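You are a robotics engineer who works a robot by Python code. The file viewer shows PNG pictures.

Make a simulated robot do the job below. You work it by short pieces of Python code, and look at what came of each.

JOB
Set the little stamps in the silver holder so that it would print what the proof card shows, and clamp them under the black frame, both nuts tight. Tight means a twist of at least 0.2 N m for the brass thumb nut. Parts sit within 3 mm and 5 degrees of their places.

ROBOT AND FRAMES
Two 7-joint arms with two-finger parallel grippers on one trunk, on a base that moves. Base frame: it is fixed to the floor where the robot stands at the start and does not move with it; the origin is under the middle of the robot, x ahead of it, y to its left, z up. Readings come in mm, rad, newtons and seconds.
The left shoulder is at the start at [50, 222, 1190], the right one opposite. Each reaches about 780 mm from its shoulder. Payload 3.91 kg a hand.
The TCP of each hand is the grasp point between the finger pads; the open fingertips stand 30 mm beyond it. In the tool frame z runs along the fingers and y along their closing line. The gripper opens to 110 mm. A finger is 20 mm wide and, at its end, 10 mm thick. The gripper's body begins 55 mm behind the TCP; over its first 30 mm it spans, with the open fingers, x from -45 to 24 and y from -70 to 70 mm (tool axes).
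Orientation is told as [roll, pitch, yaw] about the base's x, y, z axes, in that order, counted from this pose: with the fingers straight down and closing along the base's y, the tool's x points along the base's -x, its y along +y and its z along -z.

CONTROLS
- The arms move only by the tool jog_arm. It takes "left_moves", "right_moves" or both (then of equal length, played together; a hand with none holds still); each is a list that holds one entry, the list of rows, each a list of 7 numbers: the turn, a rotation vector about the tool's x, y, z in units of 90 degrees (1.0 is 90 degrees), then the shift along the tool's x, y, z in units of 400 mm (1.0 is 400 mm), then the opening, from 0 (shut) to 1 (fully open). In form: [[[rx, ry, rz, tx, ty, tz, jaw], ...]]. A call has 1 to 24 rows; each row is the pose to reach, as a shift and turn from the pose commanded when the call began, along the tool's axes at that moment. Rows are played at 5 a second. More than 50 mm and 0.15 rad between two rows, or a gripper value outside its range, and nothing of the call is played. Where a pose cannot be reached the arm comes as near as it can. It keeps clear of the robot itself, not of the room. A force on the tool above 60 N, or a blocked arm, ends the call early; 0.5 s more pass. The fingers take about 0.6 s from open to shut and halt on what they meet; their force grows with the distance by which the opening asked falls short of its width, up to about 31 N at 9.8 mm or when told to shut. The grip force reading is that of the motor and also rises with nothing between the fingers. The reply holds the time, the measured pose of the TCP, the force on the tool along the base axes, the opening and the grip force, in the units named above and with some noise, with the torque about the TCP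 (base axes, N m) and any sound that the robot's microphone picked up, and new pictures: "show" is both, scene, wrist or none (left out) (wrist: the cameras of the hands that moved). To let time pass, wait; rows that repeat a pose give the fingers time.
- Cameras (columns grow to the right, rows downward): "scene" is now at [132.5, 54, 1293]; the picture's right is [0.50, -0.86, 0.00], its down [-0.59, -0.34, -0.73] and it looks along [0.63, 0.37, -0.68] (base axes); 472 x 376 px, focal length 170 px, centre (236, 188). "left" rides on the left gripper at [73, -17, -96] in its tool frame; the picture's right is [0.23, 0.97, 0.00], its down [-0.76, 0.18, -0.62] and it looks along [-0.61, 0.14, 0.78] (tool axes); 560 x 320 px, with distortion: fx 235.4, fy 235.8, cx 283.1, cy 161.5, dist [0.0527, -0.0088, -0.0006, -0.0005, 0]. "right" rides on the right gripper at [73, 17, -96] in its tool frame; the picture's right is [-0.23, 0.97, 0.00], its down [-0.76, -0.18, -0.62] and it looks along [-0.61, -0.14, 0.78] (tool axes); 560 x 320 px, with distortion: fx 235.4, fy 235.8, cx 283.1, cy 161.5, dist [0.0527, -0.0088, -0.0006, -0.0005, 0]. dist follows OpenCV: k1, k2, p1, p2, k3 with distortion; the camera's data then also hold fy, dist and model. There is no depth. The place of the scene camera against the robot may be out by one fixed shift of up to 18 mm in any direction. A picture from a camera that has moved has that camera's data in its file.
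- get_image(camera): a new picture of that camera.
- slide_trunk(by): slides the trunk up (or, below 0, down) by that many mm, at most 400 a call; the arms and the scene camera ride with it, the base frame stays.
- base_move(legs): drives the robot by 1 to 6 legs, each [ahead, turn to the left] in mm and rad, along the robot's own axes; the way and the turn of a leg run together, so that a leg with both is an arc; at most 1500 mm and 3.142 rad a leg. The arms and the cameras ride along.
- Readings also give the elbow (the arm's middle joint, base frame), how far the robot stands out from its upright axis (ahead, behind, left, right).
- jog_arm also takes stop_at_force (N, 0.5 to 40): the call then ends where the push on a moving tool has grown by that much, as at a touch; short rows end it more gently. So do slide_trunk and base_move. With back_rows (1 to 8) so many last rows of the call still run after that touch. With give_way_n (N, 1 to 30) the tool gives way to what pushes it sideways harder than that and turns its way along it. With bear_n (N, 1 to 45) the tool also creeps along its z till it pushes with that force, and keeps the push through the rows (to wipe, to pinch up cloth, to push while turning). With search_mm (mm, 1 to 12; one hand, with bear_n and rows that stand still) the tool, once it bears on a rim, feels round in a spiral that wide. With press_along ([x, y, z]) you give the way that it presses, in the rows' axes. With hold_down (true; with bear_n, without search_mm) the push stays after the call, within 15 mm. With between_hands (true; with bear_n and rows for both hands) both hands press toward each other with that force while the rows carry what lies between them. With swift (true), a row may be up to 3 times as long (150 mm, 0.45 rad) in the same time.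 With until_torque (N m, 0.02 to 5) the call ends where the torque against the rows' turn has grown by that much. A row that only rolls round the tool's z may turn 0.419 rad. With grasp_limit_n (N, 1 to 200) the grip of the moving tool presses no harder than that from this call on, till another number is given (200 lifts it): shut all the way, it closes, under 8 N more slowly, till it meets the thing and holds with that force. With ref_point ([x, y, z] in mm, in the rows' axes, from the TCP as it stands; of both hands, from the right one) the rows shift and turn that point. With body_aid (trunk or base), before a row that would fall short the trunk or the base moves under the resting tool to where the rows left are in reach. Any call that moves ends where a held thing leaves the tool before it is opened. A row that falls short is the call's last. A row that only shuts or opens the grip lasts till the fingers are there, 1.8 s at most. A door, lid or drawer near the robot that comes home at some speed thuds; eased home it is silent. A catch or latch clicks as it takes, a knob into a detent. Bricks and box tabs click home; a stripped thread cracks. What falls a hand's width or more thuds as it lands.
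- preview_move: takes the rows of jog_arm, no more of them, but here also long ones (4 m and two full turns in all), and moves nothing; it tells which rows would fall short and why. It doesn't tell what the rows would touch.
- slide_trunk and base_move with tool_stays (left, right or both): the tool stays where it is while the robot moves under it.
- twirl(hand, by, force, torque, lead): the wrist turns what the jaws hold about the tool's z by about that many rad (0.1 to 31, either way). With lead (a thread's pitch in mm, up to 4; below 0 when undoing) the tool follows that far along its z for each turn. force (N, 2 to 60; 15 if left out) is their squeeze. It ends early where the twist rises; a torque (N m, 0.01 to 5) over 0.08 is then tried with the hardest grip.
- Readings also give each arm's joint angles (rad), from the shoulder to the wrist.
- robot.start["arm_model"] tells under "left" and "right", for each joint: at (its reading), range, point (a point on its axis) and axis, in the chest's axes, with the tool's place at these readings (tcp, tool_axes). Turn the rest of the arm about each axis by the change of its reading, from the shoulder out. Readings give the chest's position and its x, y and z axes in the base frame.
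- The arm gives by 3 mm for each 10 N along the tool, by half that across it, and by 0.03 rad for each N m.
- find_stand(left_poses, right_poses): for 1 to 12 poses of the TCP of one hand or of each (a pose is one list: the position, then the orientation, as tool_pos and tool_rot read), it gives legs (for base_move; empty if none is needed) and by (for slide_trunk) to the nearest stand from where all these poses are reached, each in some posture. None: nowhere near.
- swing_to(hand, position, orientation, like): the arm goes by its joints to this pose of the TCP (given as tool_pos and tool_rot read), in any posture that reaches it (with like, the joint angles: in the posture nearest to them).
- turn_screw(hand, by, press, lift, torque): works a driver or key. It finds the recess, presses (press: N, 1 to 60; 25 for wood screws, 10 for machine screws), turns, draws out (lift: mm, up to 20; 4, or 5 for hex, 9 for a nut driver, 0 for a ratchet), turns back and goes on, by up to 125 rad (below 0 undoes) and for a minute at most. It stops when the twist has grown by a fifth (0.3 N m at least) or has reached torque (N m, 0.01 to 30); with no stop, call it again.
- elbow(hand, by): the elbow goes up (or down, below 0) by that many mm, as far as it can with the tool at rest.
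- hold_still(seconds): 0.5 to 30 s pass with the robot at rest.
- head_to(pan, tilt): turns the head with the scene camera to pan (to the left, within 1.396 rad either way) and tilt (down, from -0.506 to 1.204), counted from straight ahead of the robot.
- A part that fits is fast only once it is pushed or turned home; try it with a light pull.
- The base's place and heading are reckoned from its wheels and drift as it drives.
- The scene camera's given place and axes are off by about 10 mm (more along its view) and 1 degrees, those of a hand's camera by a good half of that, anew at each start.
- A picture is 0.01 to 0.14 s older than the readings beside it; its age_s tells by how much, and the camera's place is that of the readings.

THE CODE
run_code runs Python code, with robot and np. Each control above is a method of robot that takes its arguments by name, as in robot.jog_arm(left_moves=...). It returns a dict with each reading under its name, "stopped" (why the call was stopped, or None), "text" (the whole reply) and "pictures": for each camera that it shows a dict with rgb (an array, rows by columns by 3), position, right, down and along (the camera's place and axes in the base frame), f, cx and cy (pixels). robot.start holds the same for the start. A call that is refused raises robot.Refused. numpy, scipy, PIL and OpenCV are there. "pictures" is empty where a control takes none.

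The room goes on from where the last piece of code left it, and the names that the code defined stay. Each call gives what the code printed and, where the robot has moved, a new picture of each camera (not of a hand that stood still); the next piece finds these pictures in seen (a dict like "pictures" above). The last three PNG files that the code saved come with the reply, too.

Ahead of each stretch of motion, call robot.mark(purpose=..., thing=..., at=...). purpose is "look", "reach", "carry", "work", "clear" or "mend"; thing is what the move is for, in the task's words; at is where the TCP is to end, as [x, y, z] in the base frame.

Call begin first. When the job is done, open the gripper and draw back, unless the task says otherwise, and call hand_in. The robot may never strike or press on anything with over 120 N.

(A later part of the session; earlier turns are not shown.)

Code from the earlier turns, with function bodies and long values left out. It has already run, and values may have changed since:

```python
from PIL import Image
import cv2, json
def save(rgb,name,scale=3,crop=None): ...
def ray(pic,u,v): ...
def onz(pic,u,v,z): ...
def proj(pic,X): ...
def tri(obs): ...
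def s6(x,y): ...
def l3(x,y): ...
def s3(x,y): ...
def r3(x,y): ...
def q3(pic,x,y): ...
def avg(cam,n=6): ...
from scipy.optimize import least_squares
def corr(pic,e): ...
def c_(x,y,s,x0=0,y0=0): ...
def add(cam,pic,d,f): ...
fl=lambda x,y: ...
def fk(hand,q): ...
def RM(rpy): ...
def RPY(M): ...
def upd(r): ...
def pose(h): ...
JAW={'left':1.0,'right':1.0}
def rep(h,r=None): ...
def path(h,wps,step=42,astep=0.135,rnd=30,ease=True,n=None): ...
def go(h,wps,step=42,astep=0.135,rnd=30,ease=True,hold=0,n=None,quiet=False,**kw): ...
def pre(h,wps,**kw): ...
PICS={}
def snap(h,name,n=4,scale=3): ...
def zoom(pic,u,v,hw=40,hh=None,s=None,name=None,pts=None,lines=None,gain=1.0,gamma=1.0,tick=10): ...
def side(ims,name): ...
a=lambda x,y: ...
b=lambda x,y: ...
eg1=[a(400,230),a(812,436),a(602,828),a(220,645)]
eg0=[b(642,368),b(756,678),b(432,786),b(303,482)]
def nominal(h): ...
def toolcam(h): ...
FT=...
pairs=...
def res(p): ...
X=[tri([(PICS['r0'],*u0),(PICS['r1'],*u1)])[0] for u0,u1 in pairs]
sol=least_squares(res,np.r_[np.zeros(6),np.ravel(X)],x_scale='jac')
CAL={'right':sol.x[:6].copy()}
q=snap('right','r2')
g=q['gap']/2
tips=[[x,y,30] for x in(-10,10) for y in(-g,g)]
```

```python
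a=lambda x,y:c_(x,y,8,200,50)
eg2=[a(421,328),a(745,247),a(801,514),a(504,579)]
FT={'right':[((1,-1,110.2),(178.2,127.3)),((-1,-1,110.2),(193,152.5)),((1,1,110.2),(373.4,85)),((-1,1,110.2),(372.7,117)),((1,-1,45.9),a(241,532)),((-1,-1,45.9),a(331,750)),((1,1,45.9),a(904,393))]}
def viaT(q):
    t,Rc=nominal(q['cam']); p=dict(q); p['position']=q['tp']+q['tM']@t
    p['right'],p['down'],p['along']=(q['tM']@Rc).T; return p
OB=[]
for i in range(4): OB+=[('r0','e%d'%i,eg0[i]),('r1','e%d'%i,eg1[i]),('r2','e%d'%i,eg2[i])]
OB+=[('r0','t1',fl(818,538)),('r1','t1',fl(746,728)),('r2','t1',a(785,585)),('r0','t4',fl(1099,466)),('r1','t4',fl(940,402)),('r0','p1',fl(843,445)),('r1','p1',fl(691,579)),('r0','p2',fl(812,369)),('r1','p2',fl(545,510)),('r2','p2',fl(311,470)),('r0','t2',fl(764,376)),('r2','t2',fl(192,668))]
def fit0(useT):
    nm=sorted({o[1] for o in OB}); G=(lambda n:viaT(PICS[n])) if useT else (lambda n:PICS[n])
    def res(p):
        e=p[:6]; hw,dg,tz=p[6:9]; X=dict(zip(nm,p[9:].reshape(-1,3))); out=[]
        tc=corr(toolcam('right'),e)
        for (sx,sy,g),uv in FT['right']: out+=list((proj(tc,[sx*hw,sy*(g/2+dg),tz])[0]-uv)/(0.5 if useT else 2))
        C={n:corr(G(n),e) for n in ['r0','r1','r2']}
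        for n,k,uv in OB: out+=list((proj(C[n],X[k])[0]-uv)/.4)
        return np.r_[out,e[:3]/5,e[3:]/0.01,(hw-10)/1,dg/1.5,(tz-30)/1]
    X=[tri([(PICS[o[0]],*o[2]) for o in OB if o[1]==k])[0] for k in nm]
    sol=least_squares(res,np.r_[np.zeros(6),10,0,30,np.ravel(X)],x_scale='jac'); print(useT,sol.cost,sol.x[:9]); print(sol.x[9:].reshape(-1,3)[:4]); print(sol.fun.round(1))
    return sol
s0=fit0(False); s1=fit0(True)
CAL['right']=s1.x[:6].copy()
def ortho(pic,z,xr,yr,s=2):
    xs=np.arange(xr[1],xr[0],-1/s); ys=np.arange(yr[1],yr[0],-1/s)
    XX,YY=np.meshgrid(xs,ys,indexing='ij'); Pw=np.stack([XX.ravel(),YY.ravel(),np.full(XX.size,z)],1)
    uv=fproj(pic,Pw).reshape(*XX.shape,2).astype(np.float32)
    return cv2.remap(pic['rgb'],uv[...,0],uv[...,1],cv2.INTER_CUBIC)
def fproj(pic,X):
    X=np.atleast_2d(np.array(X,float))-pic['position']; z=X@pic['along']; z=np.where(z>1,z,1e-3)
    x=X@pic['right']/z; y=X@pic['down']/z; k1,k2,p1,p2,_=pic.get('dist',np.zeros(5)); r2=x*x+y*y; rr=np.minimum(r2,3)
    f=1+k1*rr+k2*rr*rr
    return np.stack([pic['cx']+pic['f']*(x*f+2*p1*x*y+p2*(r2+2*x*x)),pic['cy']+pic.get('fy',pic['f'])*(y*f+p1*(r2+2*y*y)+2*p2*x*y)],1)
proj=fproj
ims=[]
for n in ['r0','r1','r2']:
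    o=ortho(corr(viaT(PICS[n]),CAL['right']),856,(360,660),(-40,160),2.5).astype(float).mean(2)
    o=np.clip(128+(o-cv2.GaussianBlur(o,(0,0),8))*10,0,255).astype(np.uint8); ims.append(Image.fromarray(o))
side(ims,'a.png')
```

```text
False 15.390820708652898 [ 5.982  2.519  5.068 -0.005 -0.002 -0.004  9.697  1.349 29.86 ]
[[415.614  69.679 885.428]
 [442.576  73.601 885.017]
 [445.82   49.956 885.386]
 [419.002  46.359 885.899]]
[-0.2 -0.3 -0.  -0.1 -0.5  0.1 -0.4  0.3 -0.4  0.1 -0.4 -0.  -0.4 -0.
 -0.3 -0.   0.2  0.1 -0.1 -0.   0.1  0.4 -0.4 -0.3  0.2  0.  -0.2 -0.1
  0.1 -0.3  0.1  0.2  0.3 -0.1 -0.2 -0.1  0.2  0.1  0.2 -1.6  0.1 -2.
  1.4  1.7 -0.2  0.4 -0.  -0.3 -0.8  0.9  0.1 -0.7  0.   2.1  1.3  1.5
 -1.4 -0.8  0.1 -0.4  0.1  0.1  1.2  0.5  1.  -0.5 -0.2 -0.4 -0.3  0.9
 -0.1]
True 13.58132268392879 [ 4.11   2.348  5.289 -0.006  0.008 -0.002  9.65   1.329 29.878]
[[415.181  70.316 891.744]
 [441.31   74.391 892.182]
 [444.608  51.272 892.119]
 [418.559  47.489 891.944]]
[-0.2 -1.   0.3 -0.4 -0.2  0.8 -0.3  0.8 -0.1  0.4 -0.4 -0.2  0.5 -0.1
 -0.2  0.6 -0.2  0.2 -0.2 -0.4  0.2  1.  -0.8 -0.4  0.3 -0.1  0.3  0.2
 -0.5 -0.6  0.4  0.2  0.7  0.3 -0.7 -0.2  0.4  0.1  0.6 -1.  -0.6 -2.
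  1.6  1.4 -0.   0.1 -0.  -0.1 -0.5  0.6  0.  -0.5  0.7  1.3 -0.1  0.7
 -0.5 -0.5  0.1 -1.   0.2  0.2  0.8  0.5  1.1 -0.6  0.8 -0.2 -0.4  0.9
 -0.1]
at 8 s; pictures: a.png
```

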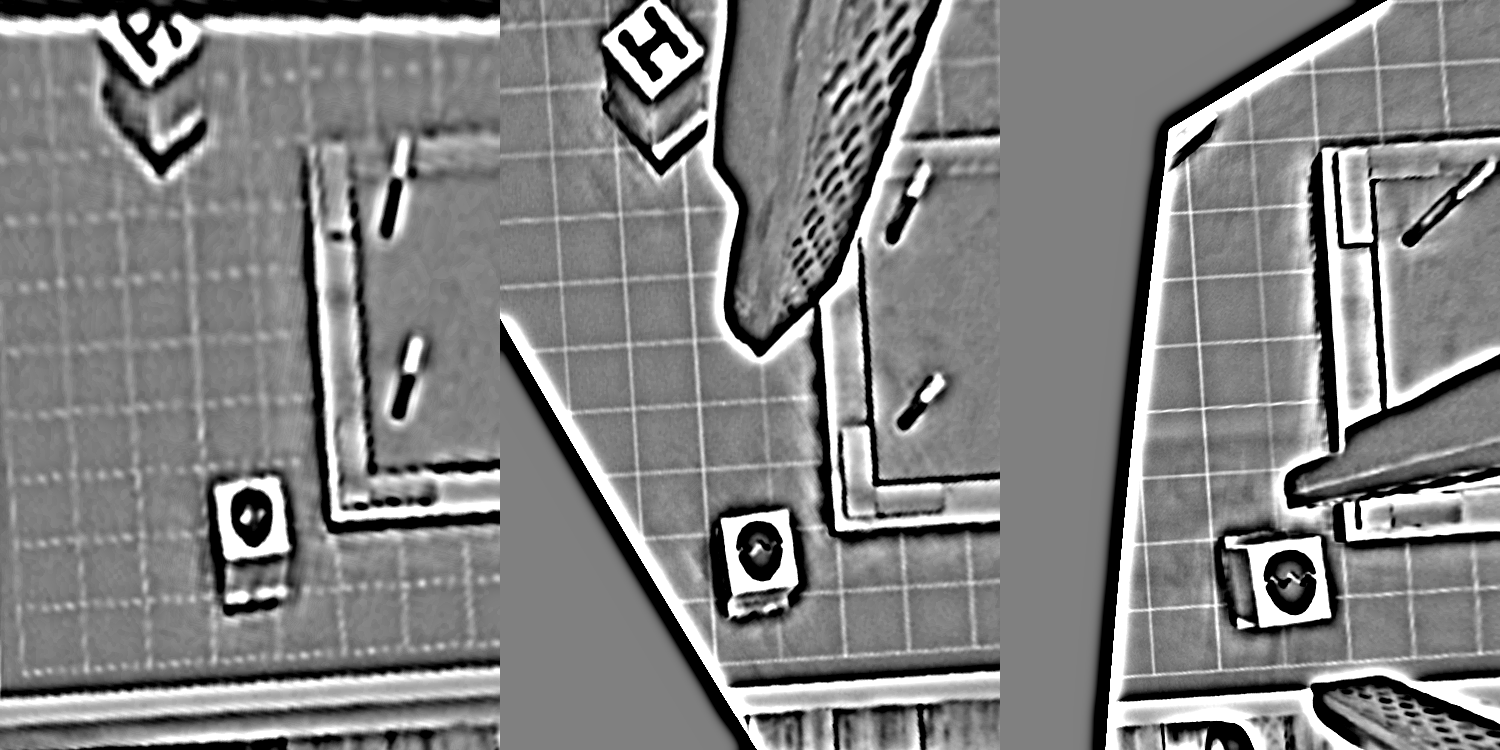

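```python
from scipy.ndimage import map_coordinates, gaussian_filter1d
def samp(img,uv):
    return np.stack([map_coordinates(img[...,c].astype(float),[uv[:,1],uv[:,0]],order=1,mode='nearest') for c in range(3)],1)
def und(pic,uv):
    K=np.array([[pic['f'],0,pic['cx']],[0,pic.get('fy',pic['f']),pic['cy']],[0,0,1.]])
    return cv2.undistortPointsIter(np.array(uv,float).reshape(-1,1,2),K,np.array(pic.get('dist',np.zeros(5)),float),None,None,(3,30,1e-9))[:,0] if hasattr(cv2,'undistortPointsIter') else cv2.undistortPoints(np.array(uv,float).reshape(-1,1,2),K,np.array(pic.get('dist',np.zeros(5)),float))[:,0]
def back(pic,xy,z):
    r=xy[:,:1]*pic['right']+xy[:,1:]*pic['down']+pic['along']; t=(z-pic['position'][2])/r[:,2]
    return pic['position']+r*t[:,None],t
def gridobs(pic,g,kind,irange,jrange,win=4,maxd=420):
    x0,y0,th,sp,z=g; U=np.array([np.cos(th),np.sin(th),0]); V=np.array([-np.sin(th),np.cos(th),0]); O=np.array([x0,y0,z]); out=[]
    ts=np.arange(-win-2,win+2.01,0.2); al=np.linspace(-6,6,13)
    for ax in (0,1):
        for i in irange:
            for j in jrange:
                c=O+U*sp*(i+(0.5 if ax else 0))+V*sp*(j+(0 if ax else 0.5)); N,T=(U,V) if ax==0 else (V,U)
                if np.linalg.norm(c-pic['position'])>maxd or (c-pic['position'])@pic['along']<60: continue
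                uv=proj(pic,(c+ts[:,None,None]*N+al[None,:,None]*T).reshape(-1,3))
                if uv.min()<2 or uv[:,0].max()>557 or uv[:,1].max()>317: continue
                s=samp(pic['rgb'],uv); lum=s.mean(1)
                if kind=='grey': ok=(np.ptp(s,axis=1).max()<22) and lum.min()>125 and np.ptp(lum)<45
                else: ok=((s[:,1]-s[:,0]).min()>18) and np.ptp(lum)<60
                if not ok: continue
                pr=lum.reshape(len(ts),-1).mean(1); pr=pr-np.polyval(np.polyfit(ts,pr,1),ts); pr=gaussian_filter1d(pr,2.5)
                k=pr.argmax()
                if abs(ts[k])>win or pr[k]-np.median(pr)<2: continue
                d=ts[k]+0.2*0.5*(pr[k-1]-pr[k+1])/(pr[k-1]-2*pr[k]+pr[k+1])
                out.append([*und(pic,proj(pic,c+d*N))[0],ax,i if ax==0 else j])
    return np.array(out)
def gridres(pic,g,o):
    X,t=back(pic,o[:,:2],g[4]); d=X[:,:2]-g[:2]; th=g[2]
    u=d@[np.cos(th),np.sin(th)]; v=d@[-np.sin(th),np.cos(th)]
    return (np.where(o[:,2]==0,u,v)-o[:,3]*g[3])/(np.linalg.norm(X-pic['position'],axis=1)/235)
g0=np.array([660-604/2.5,160-217/2.5,0.062,25.7,856])
GO={n:gridobs(corr(viaT(PICS[n]),CAL['right']),g0,'grey',range(-1,6),range(-3,4)) for n in ['r0','r1','r2']}
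def fit1(useT,sp=(0.6,0.0015),verbose=True):
    pn=['r0','r1','r2']; nm=sorted({o[1] for o in OB}); B={n:(viaT(PICS[n]) if useT else PICS[n]) for n in pn}
    def cams(p): return {n:corr(corr(B[n],p[14+6*i:20+6*i]),p[:6]) for i,n in enumerate(pn)}
    def res(p):
        e=p[:6]; hw,dg,tz=p[6:9]; g=p[9:14]; X=dict(zip(nm,p[32:].reshape(-1,3))); out=[]
        tc=corr(toolcam('right'),e)
        for (sx,sy,gg),uv in FT['right']: out+=list((proj(tc,[sx*hw,sy*(gg/2+dg),tz])[0]-uv)/0.5)
        C=cams(p)
        for n,k,uv in OB: out+=list((proj(C[n],X[k])[0]-uv)/(.3 if k[0]=='e' else .7))
        for n in pn: out+=list(gridres(C[n],g,GO[n])/0.2)
        d=p[14:32].reshape(-1,6)
        return np.r_[out,e[:3]/5,e[3:]/0.01,(hw-10)/1,dg/1.5,(tz-30)/0.7,d[:,:3].ravel()/sp[0],d[:,3:].ravel()/sp[1]]
    X=[tri([(PICS[o[0]],*o[2]) for o in OB if o[1]==k])[0] for k in nm]
    sol=least_squares(res,np.r_[CAL['right'],10,0,30,g0,np.zeros(18),np.ravel(X)],x_scale='jac',loss='soft_l1')
    if verbose: print(useT,sol.cost,len(sol.fun),sol.x[:9].round(4).tolist(),sol.x[9:14].round(4).tolist()); print(sol.x[14:32].reshape(-1,6)); print(sol.x[32:].reshape(-1,3)[:4])
    return sol,cams(sol.x)
s,C=fit1(True)
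for it in range(2):
    GO={n:gridobs(C[n],s.x[9:14],'grey',range(-1,12),range(-14,4),win=2.5,maxd=520) for n in C}; print({n:len(v) for n,v in GO.items()})
    s,C=fit1(True,verbose=it==1)
s2,C2=fit1(False)
```

```text
Traceback (most recent call last):
  File "code15", line 53, in <module>
    s,C=fit1(True)
        ~~~~^^^^^^
  File "code15", line 50, in fit1
    sol=least_squares(res,np.r_[CAL['right'],10,0,30,g0,np.zeros(18),np.ravel(X)],x_scale='jac',loss='soft_l1')
  File "code15", line 46, in res
    for n in pn: out+=list(gridres(C[n],g,GO[n])/0.2)
                           ~~~~~~~^^^^^^^^^^^^^^
  File "code15", line 32, in gridres
    X,t=back(pic,o[:,:2],g[4]); d=X[:,:2]-g[:2]; th=g[2]
                 ~^^^^^^
IndexError: too many indices for array: array is 1-dimensional, but 2 were indexed
at 8 s; pictures: none, as the robot has not moved
```

```python
print({n:len(v) for n,v in GO.items()})
for n in ['r0','r1','r2']:
    c=corr(viaT(PICS[n]),CAL['right']); print(samp(c['rgb'],proj(c,[[500,80,856],[480,90,856]])), np.linalg.norm(c['position']-[500,80,856]))
GO={n:gridobs(corr(viaT(PICS[n]),CAL['right']),g0,'grey',range(-1,6),range(-3,4),maxd=520) for n in ['r0','r1','r2']}
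print({n:len(v) for n,v in GO.items()})
s,C=fit1(True)
for it in range(2):
    GO={n:gridobs(C[n],s.x[9:14],'grey',range(-1,12),range(-14,4),win=2.5,maxd=520) for n in C}; print({n:len(v) for n,v in GO.items()})
    s,C=fit1(True,verbose=it==1)
s2,C2=fit1(False)
```

```text
{'r0': 0, 'r1': 34, 'r2': 31}
[[215.55  207.556 204.556]
 [204.171 196.368 193.198]] 472.79887610568596
[[214.085 206.082 203.082]
 [208.511 201.073 198.029]] 307.2649138979739
[[201.088 194.031 190.974]
 [183.    176.    172.   ]] 196.99013098145937
{'r0': 15, 'r1': 34, 'r2': 31}
True 25.96638176797469 169 [4.287, 1.64, 5.8129, -0.0101, 0.006, 0.0008, 9.6122, 1.173, 29.9619] [419.2159, 75.246, 0.0593, 25.2789, 862.3337]
[[ 0.074 -0.078 -0.124  0.     0.001  0.   ]
 [-0.118 -0.36   0.336  0.    -0.001  0.   ]
 [ 0.279  0.324 -0.277 -0.001  0.    -0.   ]]
[[415.487  69.815 891.865]
 [441.587  73.785 892.21 ]
 [444.785  50.737 892.317]
 [418.774  47.082 892.232]]
{'r0': 46, 'r1': 106, 'r2': 62}
{'r0': 48, 'r1': 106, 'r2': 62}
True 50.23625208000634 305 [4.5442, 1.9052, 5.921, -0.008, 0.0044, 0.0001, 9.5997, 1.162, 29.9641] [418.9023, 75.3298, 0.0605, 25.3261, 861.8626]
[[ 0.136 -0.021 -0.063 -0.     0.001  0.   ]
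 [-0.357 -0.203  0.262  0.001 -0.     0.   ]
 [ 0.321  0.136 -0.263 -0.001 -0.001 -0.   ]]
[[415.267  69.881 891.492]
 [441.415  73.83  891.756]
 [444.597  50.743 891.829]
 [418.538  47.099 891.804]]
False 51.25810948576009 305 [4.5837, 1.8424, 6.1645, -0.0083, 0.004, 0.0005, 9.5786, 1.0879, 29.9607] [419.2433, 75.8555, 0.0601, 25.4273, 858.761]
[[-0.049  0.273 -0.31  -0.001  0.    -0.   ]
 [ 0.257 -0.607  0.454  0.003  0.    -0.   ]
 [-0.147  0.272 -0.033 -0.001 -0.001  0.   ]]
[[415.591  70.36  888.43 ]
 [441.863  74.311 888.677]
 [445.046  51.125 888.772]
 [418.864  47.48  888.757]]
at 8 s; pictures: none, as the robot has not moved
```

```python
CAL['right']=s.x[:6].copy(); GRID_A=s.x[9:14].copy()
def cam(n): q=PICS[n]; return corr(viaT(q),CAL[q['cam']])
r=go('right',[([430,60.4,903.5],[0,0,0.142-np.pi/2],38)],step=20)
q=snap('right','r3'); EGG=s.x[32:44].reshape(-1,3)
print(q['tM'].T@(q['position']-q['tp']))
zoom(q,280,130,70,50,name='a.png',pts=proj(cam('r3'),EGG))
```

```text
t 9.4 right pos [430.2, 61.5, 904.9] rot [-0.003, -0.001, -1.43] F [-0.3, -0.7, -0.2] T [0.04, 0.01, -0.04] gap 39.2 grip 0.0 q [1.454, 0.019, -1.744, 1.335, -1.642, 1.375, -0.379] elbow [346.2, -209.6, 1153.1] stop None
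["right joints allow a turn about the tool's z of: [3.316, -2.618]"]
[ 72.601  16.989 -94.324]
a.png x0,y0,s 210 80 10
at 9 s; pictures: scene, right, r3.png, a.png
```

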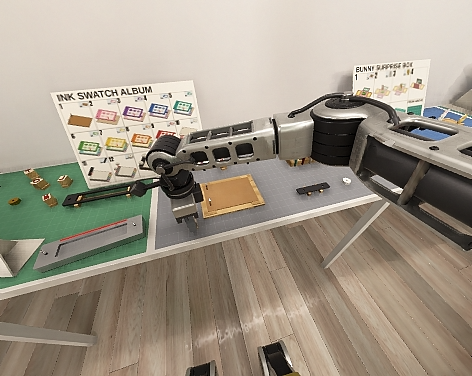

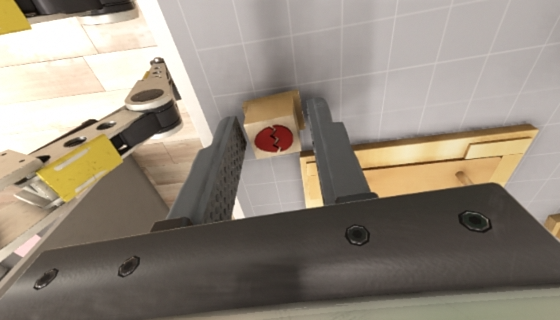

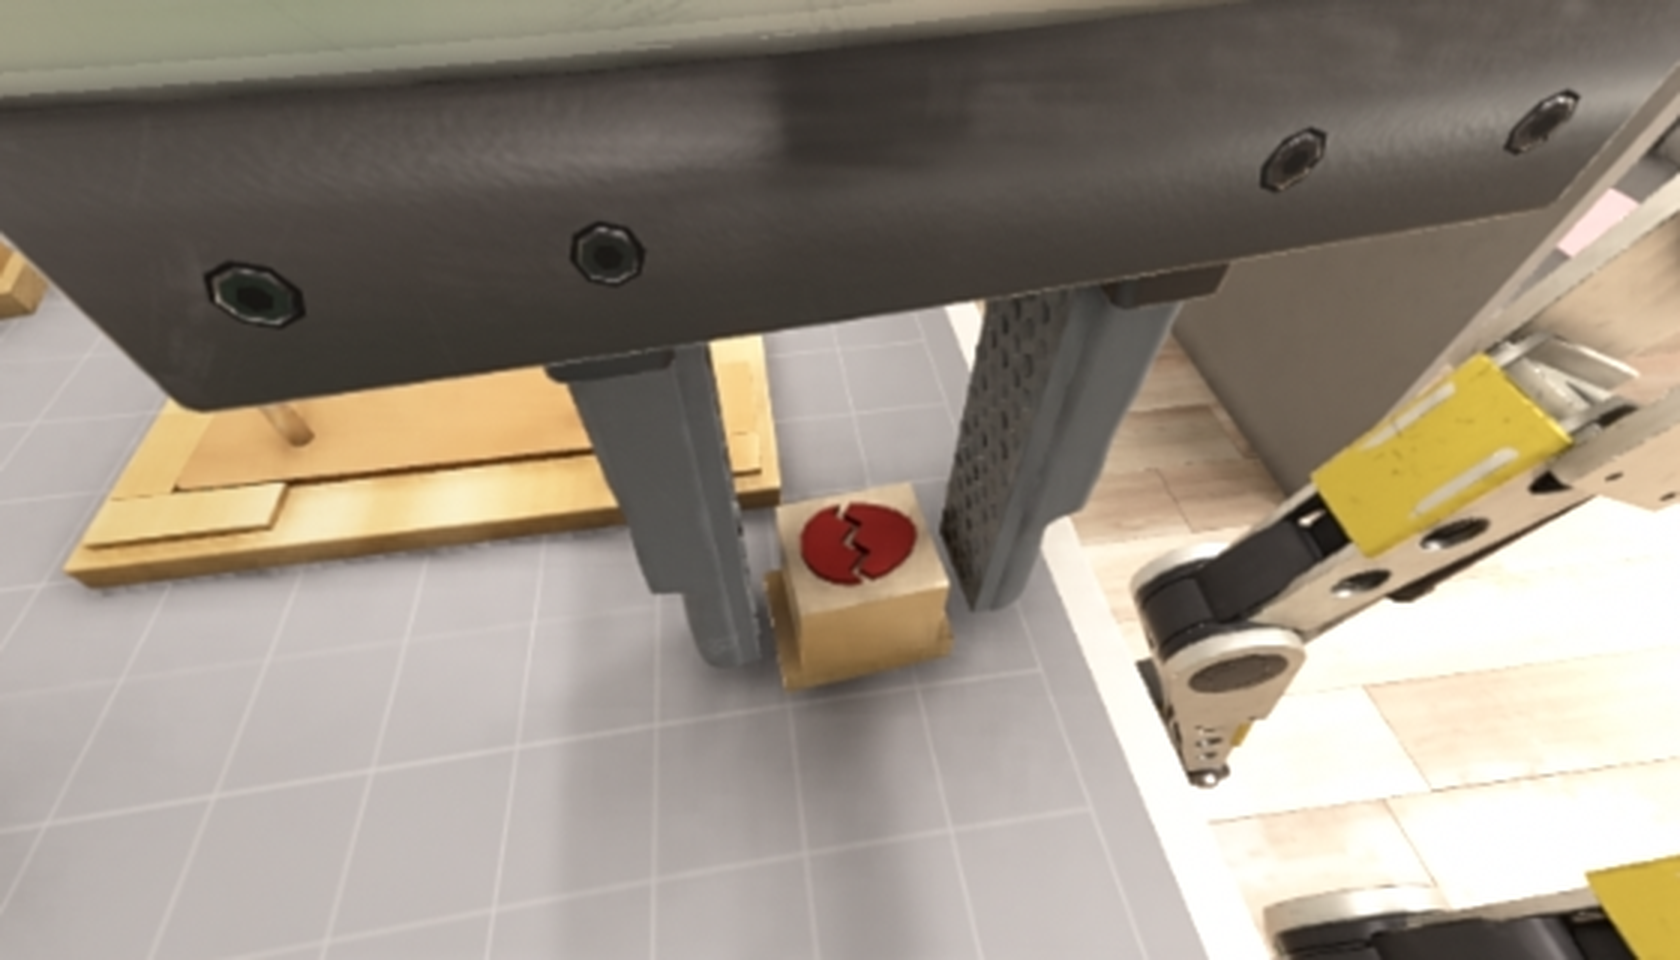

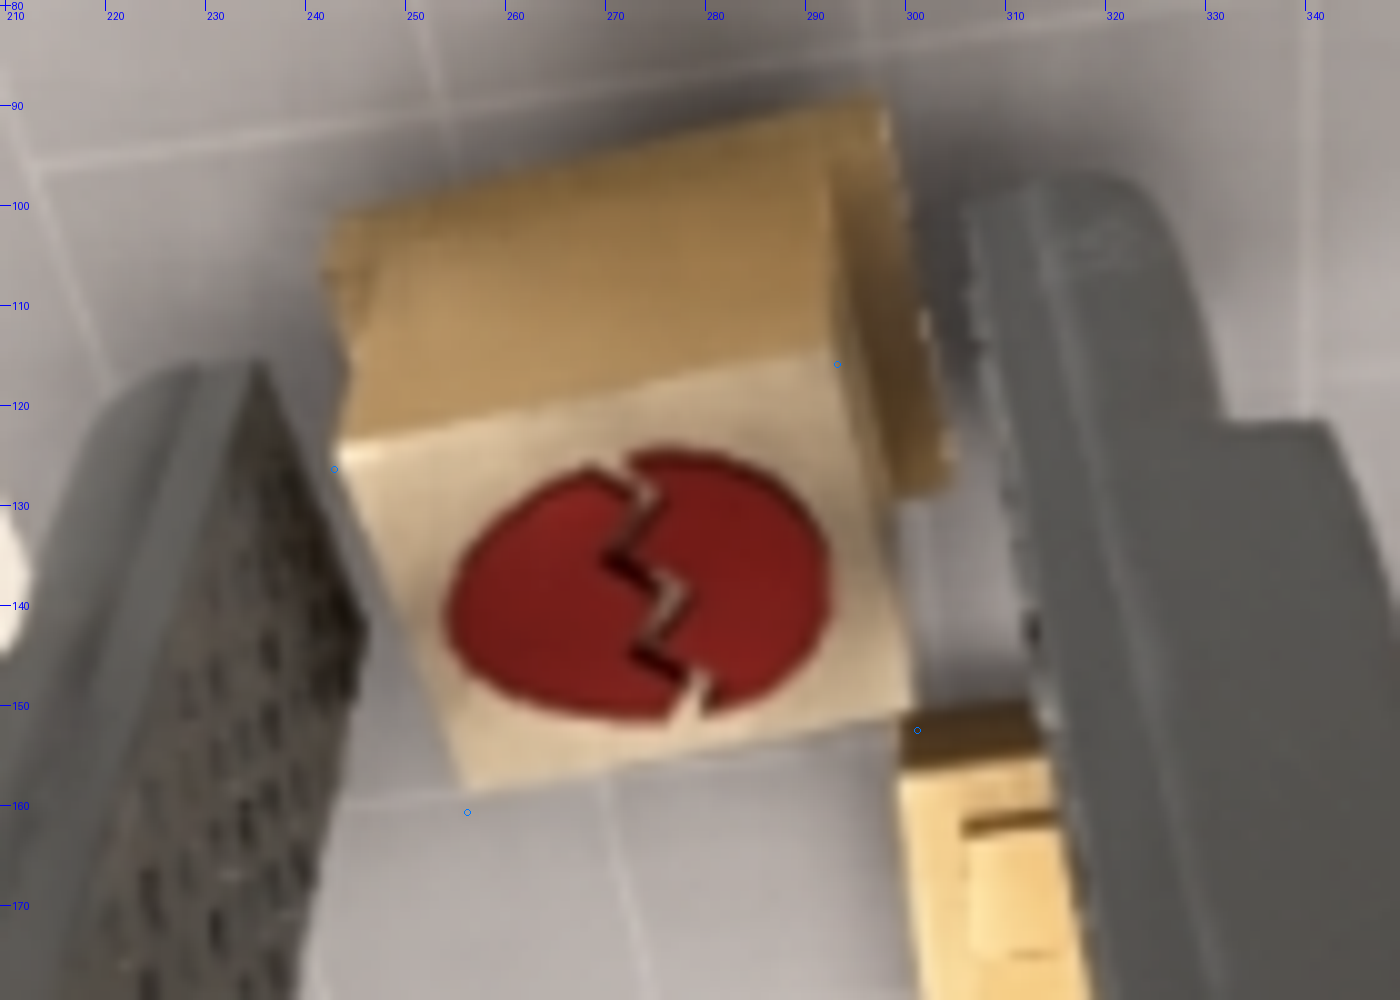

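```python
a=lambda x,y:c_(x,y,10,210,80)
eg3=[a(335,446),a(832,346),a(915,709),a(463,793)]
OB+=[('r3','e%d'%i,eg3[i]) for i in range(4)]+[('r3','t1',a(898,772)),('r3','t2',fl(66,571))]
OB=[o if (o[0],o[1])!=('r2','t1') else ('r2','t1',c_(789,603,8,200,50)) for o in OB if (o[0],o[1]) not in [('r0','t1'),('r1','t1')]]
def fit1(useT,sp=(0.6,0.0015),verbose=True,pn=['r0','r1','r2','r3']):
    nm=sorted({o[1] for o in OB}); B={n:(viaT(PICS[n]) if useT else PICS[n]) for n in pn}; k0=14+6*len(pn)
    def cams(p): return {n:corr(corr(B[n],p[14+6*i:20+6*i]),p[:6]) for i,n in enumerate(pn)}
    def res(p):
        e=p[:6]; hw,dg,tz=p[6:9]; g=p[9:14]; X=dict(zip(nm,p[k0:].reshape(-1,3))); out=[]
        tc=corr(toolcam('right'),e)
        for (sx,sy,gg),uv in FT['right']: out+=list((proj(tc,[sx*hw,sy*(gg/2+dg),tz])[0]-uv)/0.5)
        C=cams(p)
        for n,k,uv in OB: out+=list((proj(C[n],X[k])[0]-uv)/(.3 if k[0]=='e' else .7))
        for n in pn: out+=list(gridres(C[n],g,GO[n])/0.15)
        d=p[14:k0].reshape(-1,6)
        return np.r_[out,e[:3]/5,e[3:]/0.01,(hw-10)/1,dg/1.5,(tz-30)/0.7,d[:,:3].ravel()/sp[0],d[:,3:].ravel()/sp[1]]
    X=[tri([(PICS[o[0]],*o[2]) for o in OB if o[1]==k])[0] for k in nm]
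    sol=least_squares(res,np.r_[CAL['right'],10,0,30,GRID_A,np.zeros(6*len(pn)),np.ravel(X)],x_scale='jac',loss='soft_l1')
    if verbose: print(useT,sol.cost,len(sol.fun),sol.x[:9].round(4).tolist(),sol.x[9:14].round(4).tolist()); print(sol.x[14:k0].reshape(-1,6)); print(sol.x[k0:].reshape(-1,3)[:4])
    return sol,cams(sol.x)
GO['r3']=gridobs(cam('r3'),GRID_A,'grey',range(-1,12),range(-14,4),win=3,maxd=520)
s,C=fit1(True,(0.15,0.0005)); s,C=fit1(False,(0.15,0.0005))
for i in range(3):
    p=robot.get_image(camera='right')['pictures']['right']; print(p['position'],p['along'].tolist())
```

```text
True 115.94379099996432 352 [4.2956, 1.8992, 5.9843, -0.0079, 0.0068, -0.0035, 9.6353, 1.1239, 29.9738] [418.9381, 75.6018, 0.0648, 25.3565, 861.6035]
[[ 0.064  0.025 -0.035 -0.     0.001  0.   ]
 [-0.084 -0.193  0.029  0.001 -0.     0.   ]
 [ 0.213 -0.058 -0.453 -0.    -0.    -0.   ]
 [-0.028  0.552  0.686 -0.    -0.    -0.   ]]
[[415.328  70.104 891.091]
 [441.232  74.279 891.998]
 [444.64   51.091 891.365]
 [418.589  47.372 891.528]]
False 121.58274337194553 352 [4.5749, 1.7101, 6.674, -0.0088, 0.0041, 0.0005, 9.5425, 0.9212, 29.9363] [418.9842, 75.8013, 0.0597, 25.3803, 858.9772]
[[-0.009  0.086 -0.068 -0.001 -0.     0.   ]
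 [ 0.06  -0.602  0.118  0.003  0.     0.   ]
 [-0.488  0.422 -0.266 -0.001 -0.001  0.001]
 [ 0.175 -0.049  0.191  0.     0.    -0.002]]
[[415.355  70.275 888.419]
 [441.325  74.318 889.304]
 [444.62   51.088 888.676]
 [418.498  47.5   888.859]]
[437.1 135.9 999.1] [-0.0591, -0.6208, -0.7817]
[437.1 135.9 999.1] [-0.0591, -0.6208, -0.7817]
[437.1 135.9 999.1] [-0.0591, -0.6208, -0.7817]
at 9 s; pictures: none, as the robot has not moved
```

```python
viaT0=viaT
def mix(q,lam,lr=None):
    lr=lam if lr is None else lr
    p=viaT0(q); o=dict(q); o['position']=q['position']*(1-lam)+p['position']*lam
    for k in ['right','down','along']: o[k]=q[k]*(1-lr)+p[k]*lr
    return o
for lam,lr in [(0.3,0.3),(0.5,0.5),(0.7,0.7),(0,1),(1,0),(0.5,1),(0.5,0)]:
    viaT=lambda q:mix(q,lam,lr)
    s,C=fit1(True,(0.15,0.0005),verbose=False); print(lam,lr,s.cost.round(1),s.x[:6],s.x[9:14])
viaT=viaT0
for h,q,tp in [('right',[1.778,0.052,-1.286,1.869,-1.279,1.784,-1.264],'r0'),('right',[1.682,0.166,-1.571,1.614,-1.463,1.588,-0.895],'r1'),('right',[1.522,0.04,-1.698,1.389,-1.597,1.435,-0.347],'r2'),('right',[1.454,0.019,-1.744,1.335,-1.642,1.375,-0.379],'r3')]:
    p,M,_=fk(h,q); Q=PICS[tp]; t,Rc=nominal(h); Mt=np.stack([Q['right'],Q['down'],Q['along']],1)@Rc.T
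    print(tp,'fk',p+[1.4,0.6,1189.6],RPY(M),'read',Q['tp'],RPY(Q['tM']),'pic',Q['position']-Mt@t,RPY(Mt))
print(robot.get_image(camera='right').keys())
```

```text
0.3 0.3 115.7 [ 4.502  1.762  6.616 -0.008  0.005 -0.001] [419.054  75.727   0.061  25.382 859.52 ]
0.5 0.5 113.5 [ 4.439  1.814  6.395 -0.008  0.006 -0.002] [419.024  75.728   0.062  25.383 860.051]
0.7 0.7 113.2 [ 4.374  1.861  6.163 -0.008  0.006 -0.002] [418.974  75.715   0.063  25.379 860.66 ]
0 1 115.9 [ 4.56   1.675  7.365 -0.008  0.004 -0.001] [419.216  75.231   0.061  25.388 858.467]
1 0 120.9 [ 4.336  1.939  5.406 -0.008  0.006 -0.002] [418.765  76.032   0.063  25.336 862.271]
0.5 1 111.6 [ 4.421  1.798  6.687 -0.008  0.006 -0.002] [419.09   75.488   0.063  25.387 859.809]
0.5 0 117.4 [ 4.466  1.83   6.114 -0.008  0.005 -0.001] [418.966  75.959   0.061  25.379 860.29 ]
r0 fk [ 275.265   54.985 1133.178] [0.    0.001 0.001] read [ 274.7   53.6 1134.2] [ 0.     0.001 -0.001] pic [ 273.813   54.401 1132.018] [ 0.001  0.001 -0.   ]
r1 fk [ 401.505   31.526 1038.611] [-0.001 -0.004 -0.798] read [ 400.2   30.  1039.9] [-0.001 -0.005 -0.798] pic [ 399.827   30.014 1038.607] [-0.001 -0.007 -0.798]
r2 fk [430.192  60.568 943.074] [ 0.001 -0.    -1.441] read [428.4  58.6 943.8] [ 0.003  0.    -1.441] pic [429.327  59.66  941.742] [ 0.002  0.    -1.441]
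r3 fk [431.918  61.896 903.647] [-0.003  0.    -1.43 ] read [430.2  61.5 904.9] [-0.003 -0.001 -1.43 ] pic [429.963  61.275 903.114] [-0.004  0.001 -1.433]
dict_keys(['stopped', 'text', 'taken', 'pictures'])
at 9 s; pictures: none, as the robot has not moved
```

```python
viaT=lambda q:mix(q,0.5)
s,C=fit1(True,(0.4,0.001)); CAL['right']=s.x[:6].copy(); GRID_A=s.x[9:14].copy()
def grip(h,gap,rows=1,**kw):
    r=upd(robot.jog_arm(**{h+'_moves':[[[0,0,0,0,0,0,gap/110]]*rows]},**kw)); JAW[h]=gap/110; rep(h); return r
grip('right',0)
q=snap('right','r4')
zoom(q,280,130,70,50,name='a.png',gain=1.2)
pre('right',[([430,61,960],None,None),([400,-20,1030],[0,0,-3.0],None),([370,-150,1050],[0,0,-4.4],None)])
```

```text
True 102.69160634634792 352 [4.5107, 1.8802, 6.289, -0.0079, 0.0047, -0.0003, 9.5749, 1.0477, 29.9585] [419.014, 75.7653, 0.0608, 25.3569, 860.3452]
[[ 0.105  0.145 -0.172 -0.     0.001  0.   ]
 [ 0.006 -0.639  0.169  0.002  0.     0.   ]
 [-0.043  0.046 -0.362 -0.001 -0.001  0.   ]
 [ 0.118  0.261  0.524  0.     0.    -0.002]]
[[415.402  70.259 889.852]
 [441.313  74.337 890.758]
 [444.639  51.13  890.084]
 [418.563  47.514 890.26 ]]
t 10.0 right pos [430.4, 61.3, 904.9] rot [-0.003, -0.001, -1.43] F [0.3, 0.2, 0.2] T [0.01, 0.0, 0.03] gap 24.9 grip 31.5 q [1.454, 0.019, -1.744, 1.335, -1.642, 1.375, -0.379] elbow [346.2, -209.6, 1153.1] stop None
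a.png x0,y0,s 210 80 10
Traceback (most recent call last):
  File "code20", line 9, in <module>
    pre('right',[([430,61,960],None,None),([400,-20,1030],[0,0,-3.0],None),([370,-150,1050],[0,0,-4.4],None)])
    ~~~^^^^^^^^^^^^^^^^^^^^^^^^^^^^^^^^^^^^^^^^^^^^^^^^^^^^^^^^^^^^^^^^^^^^^^^^^^^^^^^^^^^^^^^^^^^^^^^^^^^^^^^
  File "code9", line 44, in pre
    rows=path(h,wps,**kw); print(len(rows),robot.preview_move(**{h+'_moves':[rows]})['text'])
                                           ~~~~~~~~~~~~~~~~~~^^^^^^^^^^^^^^^^^^^^^^^
Refused: the rows must be a list of 1 to 24 entries
at 10 s; pictures: scene, right, r4.png, a.png
```

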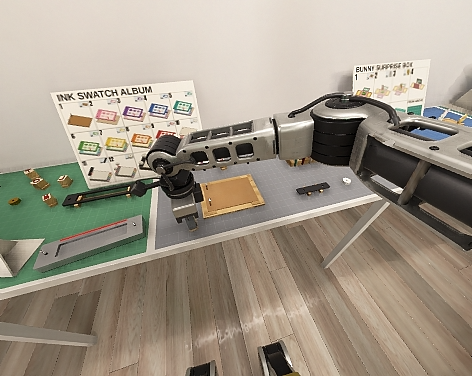

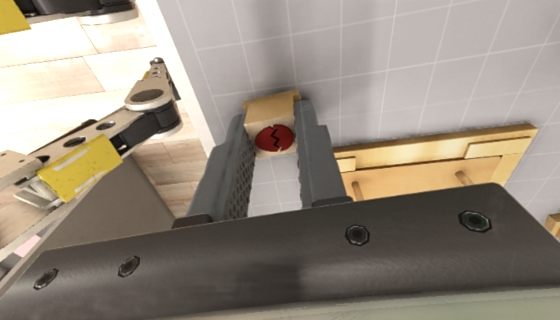

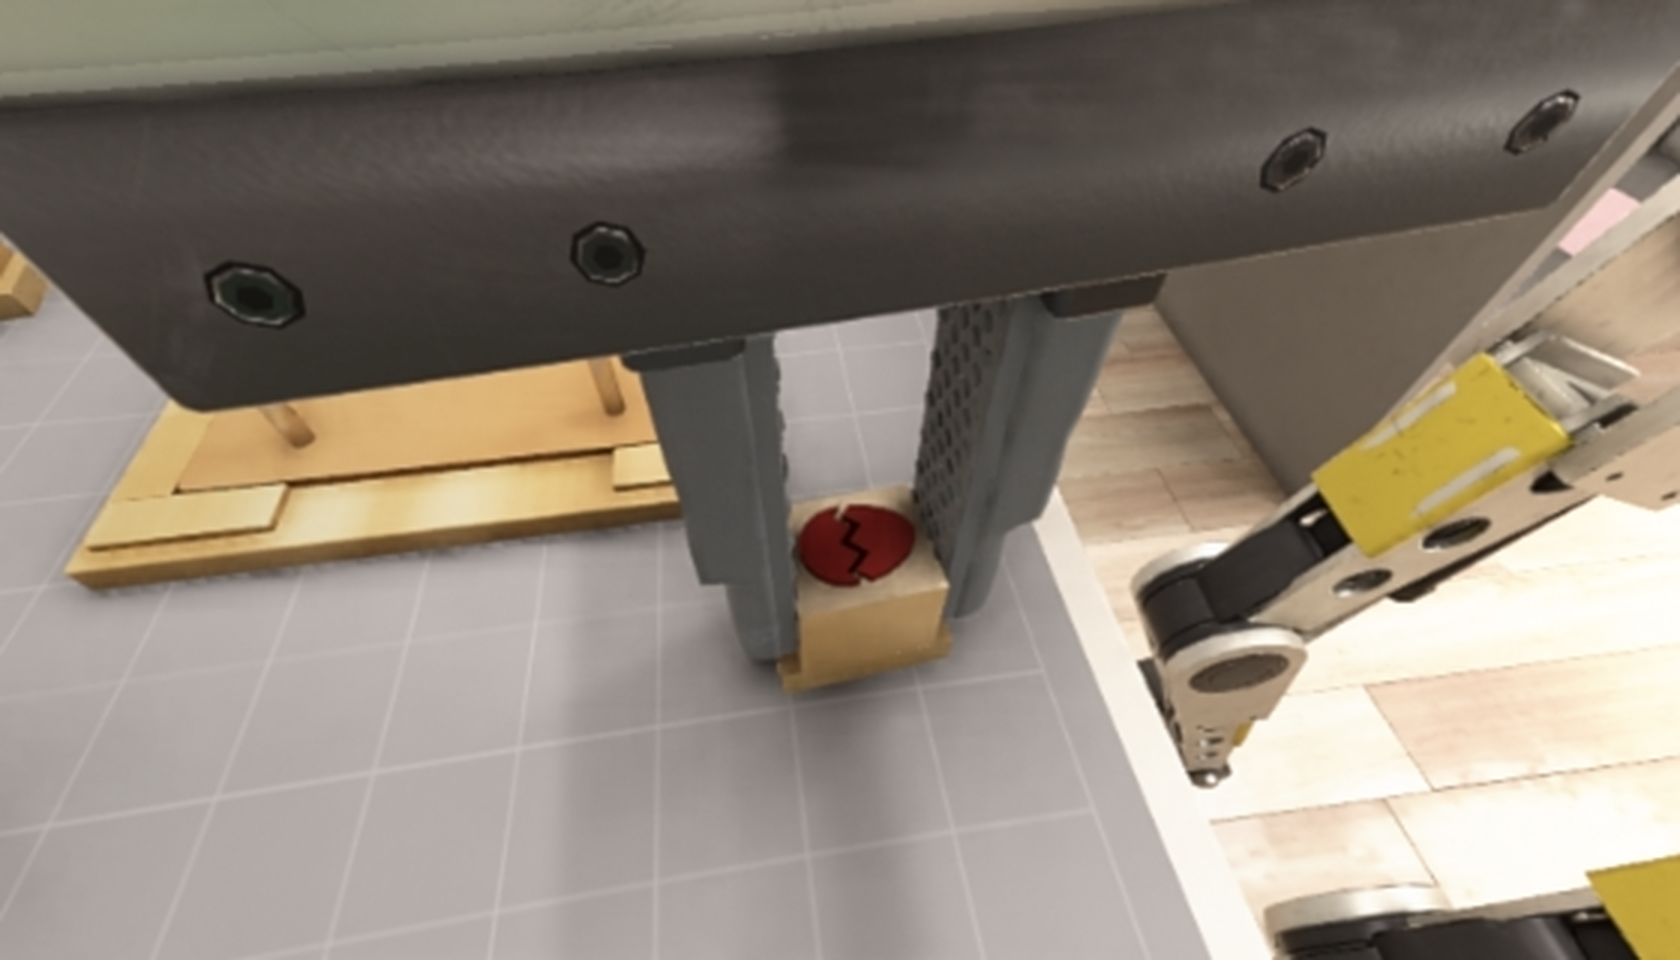

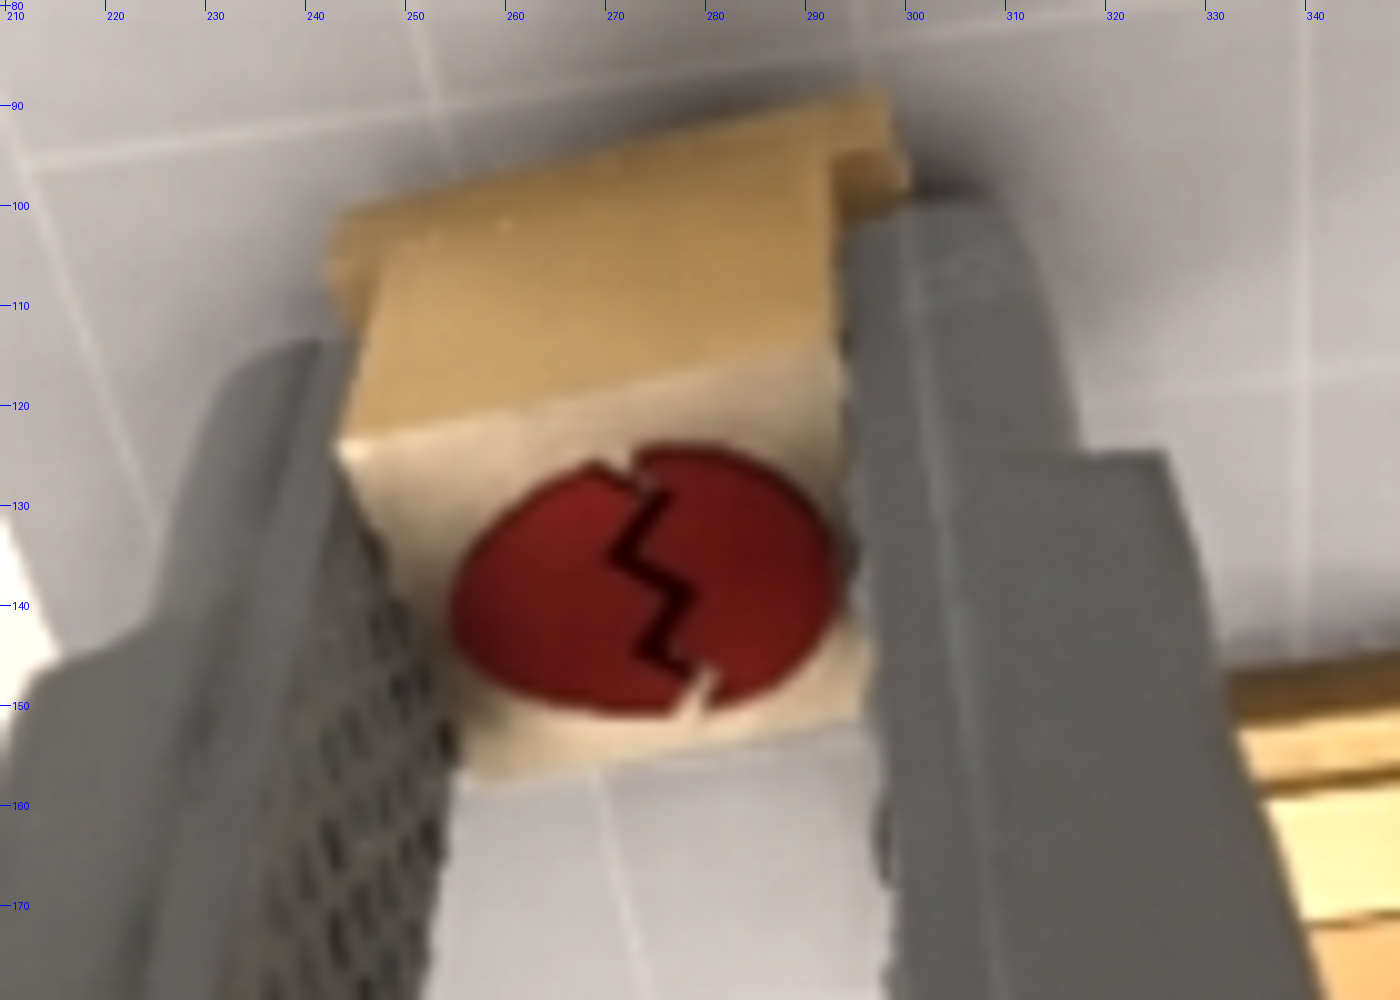

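```python
S4=snap('scene','s4',6)
zoom(S4,135,150,110,80,name='a.png')
zoom(S4,215,160,22,name='b.png')
```

```text
a.png x0,y0,s 25 70 6
b.png x0,y0,s 193 138 22
at 10 s; pictures: s4.png, a.png, b.png
```

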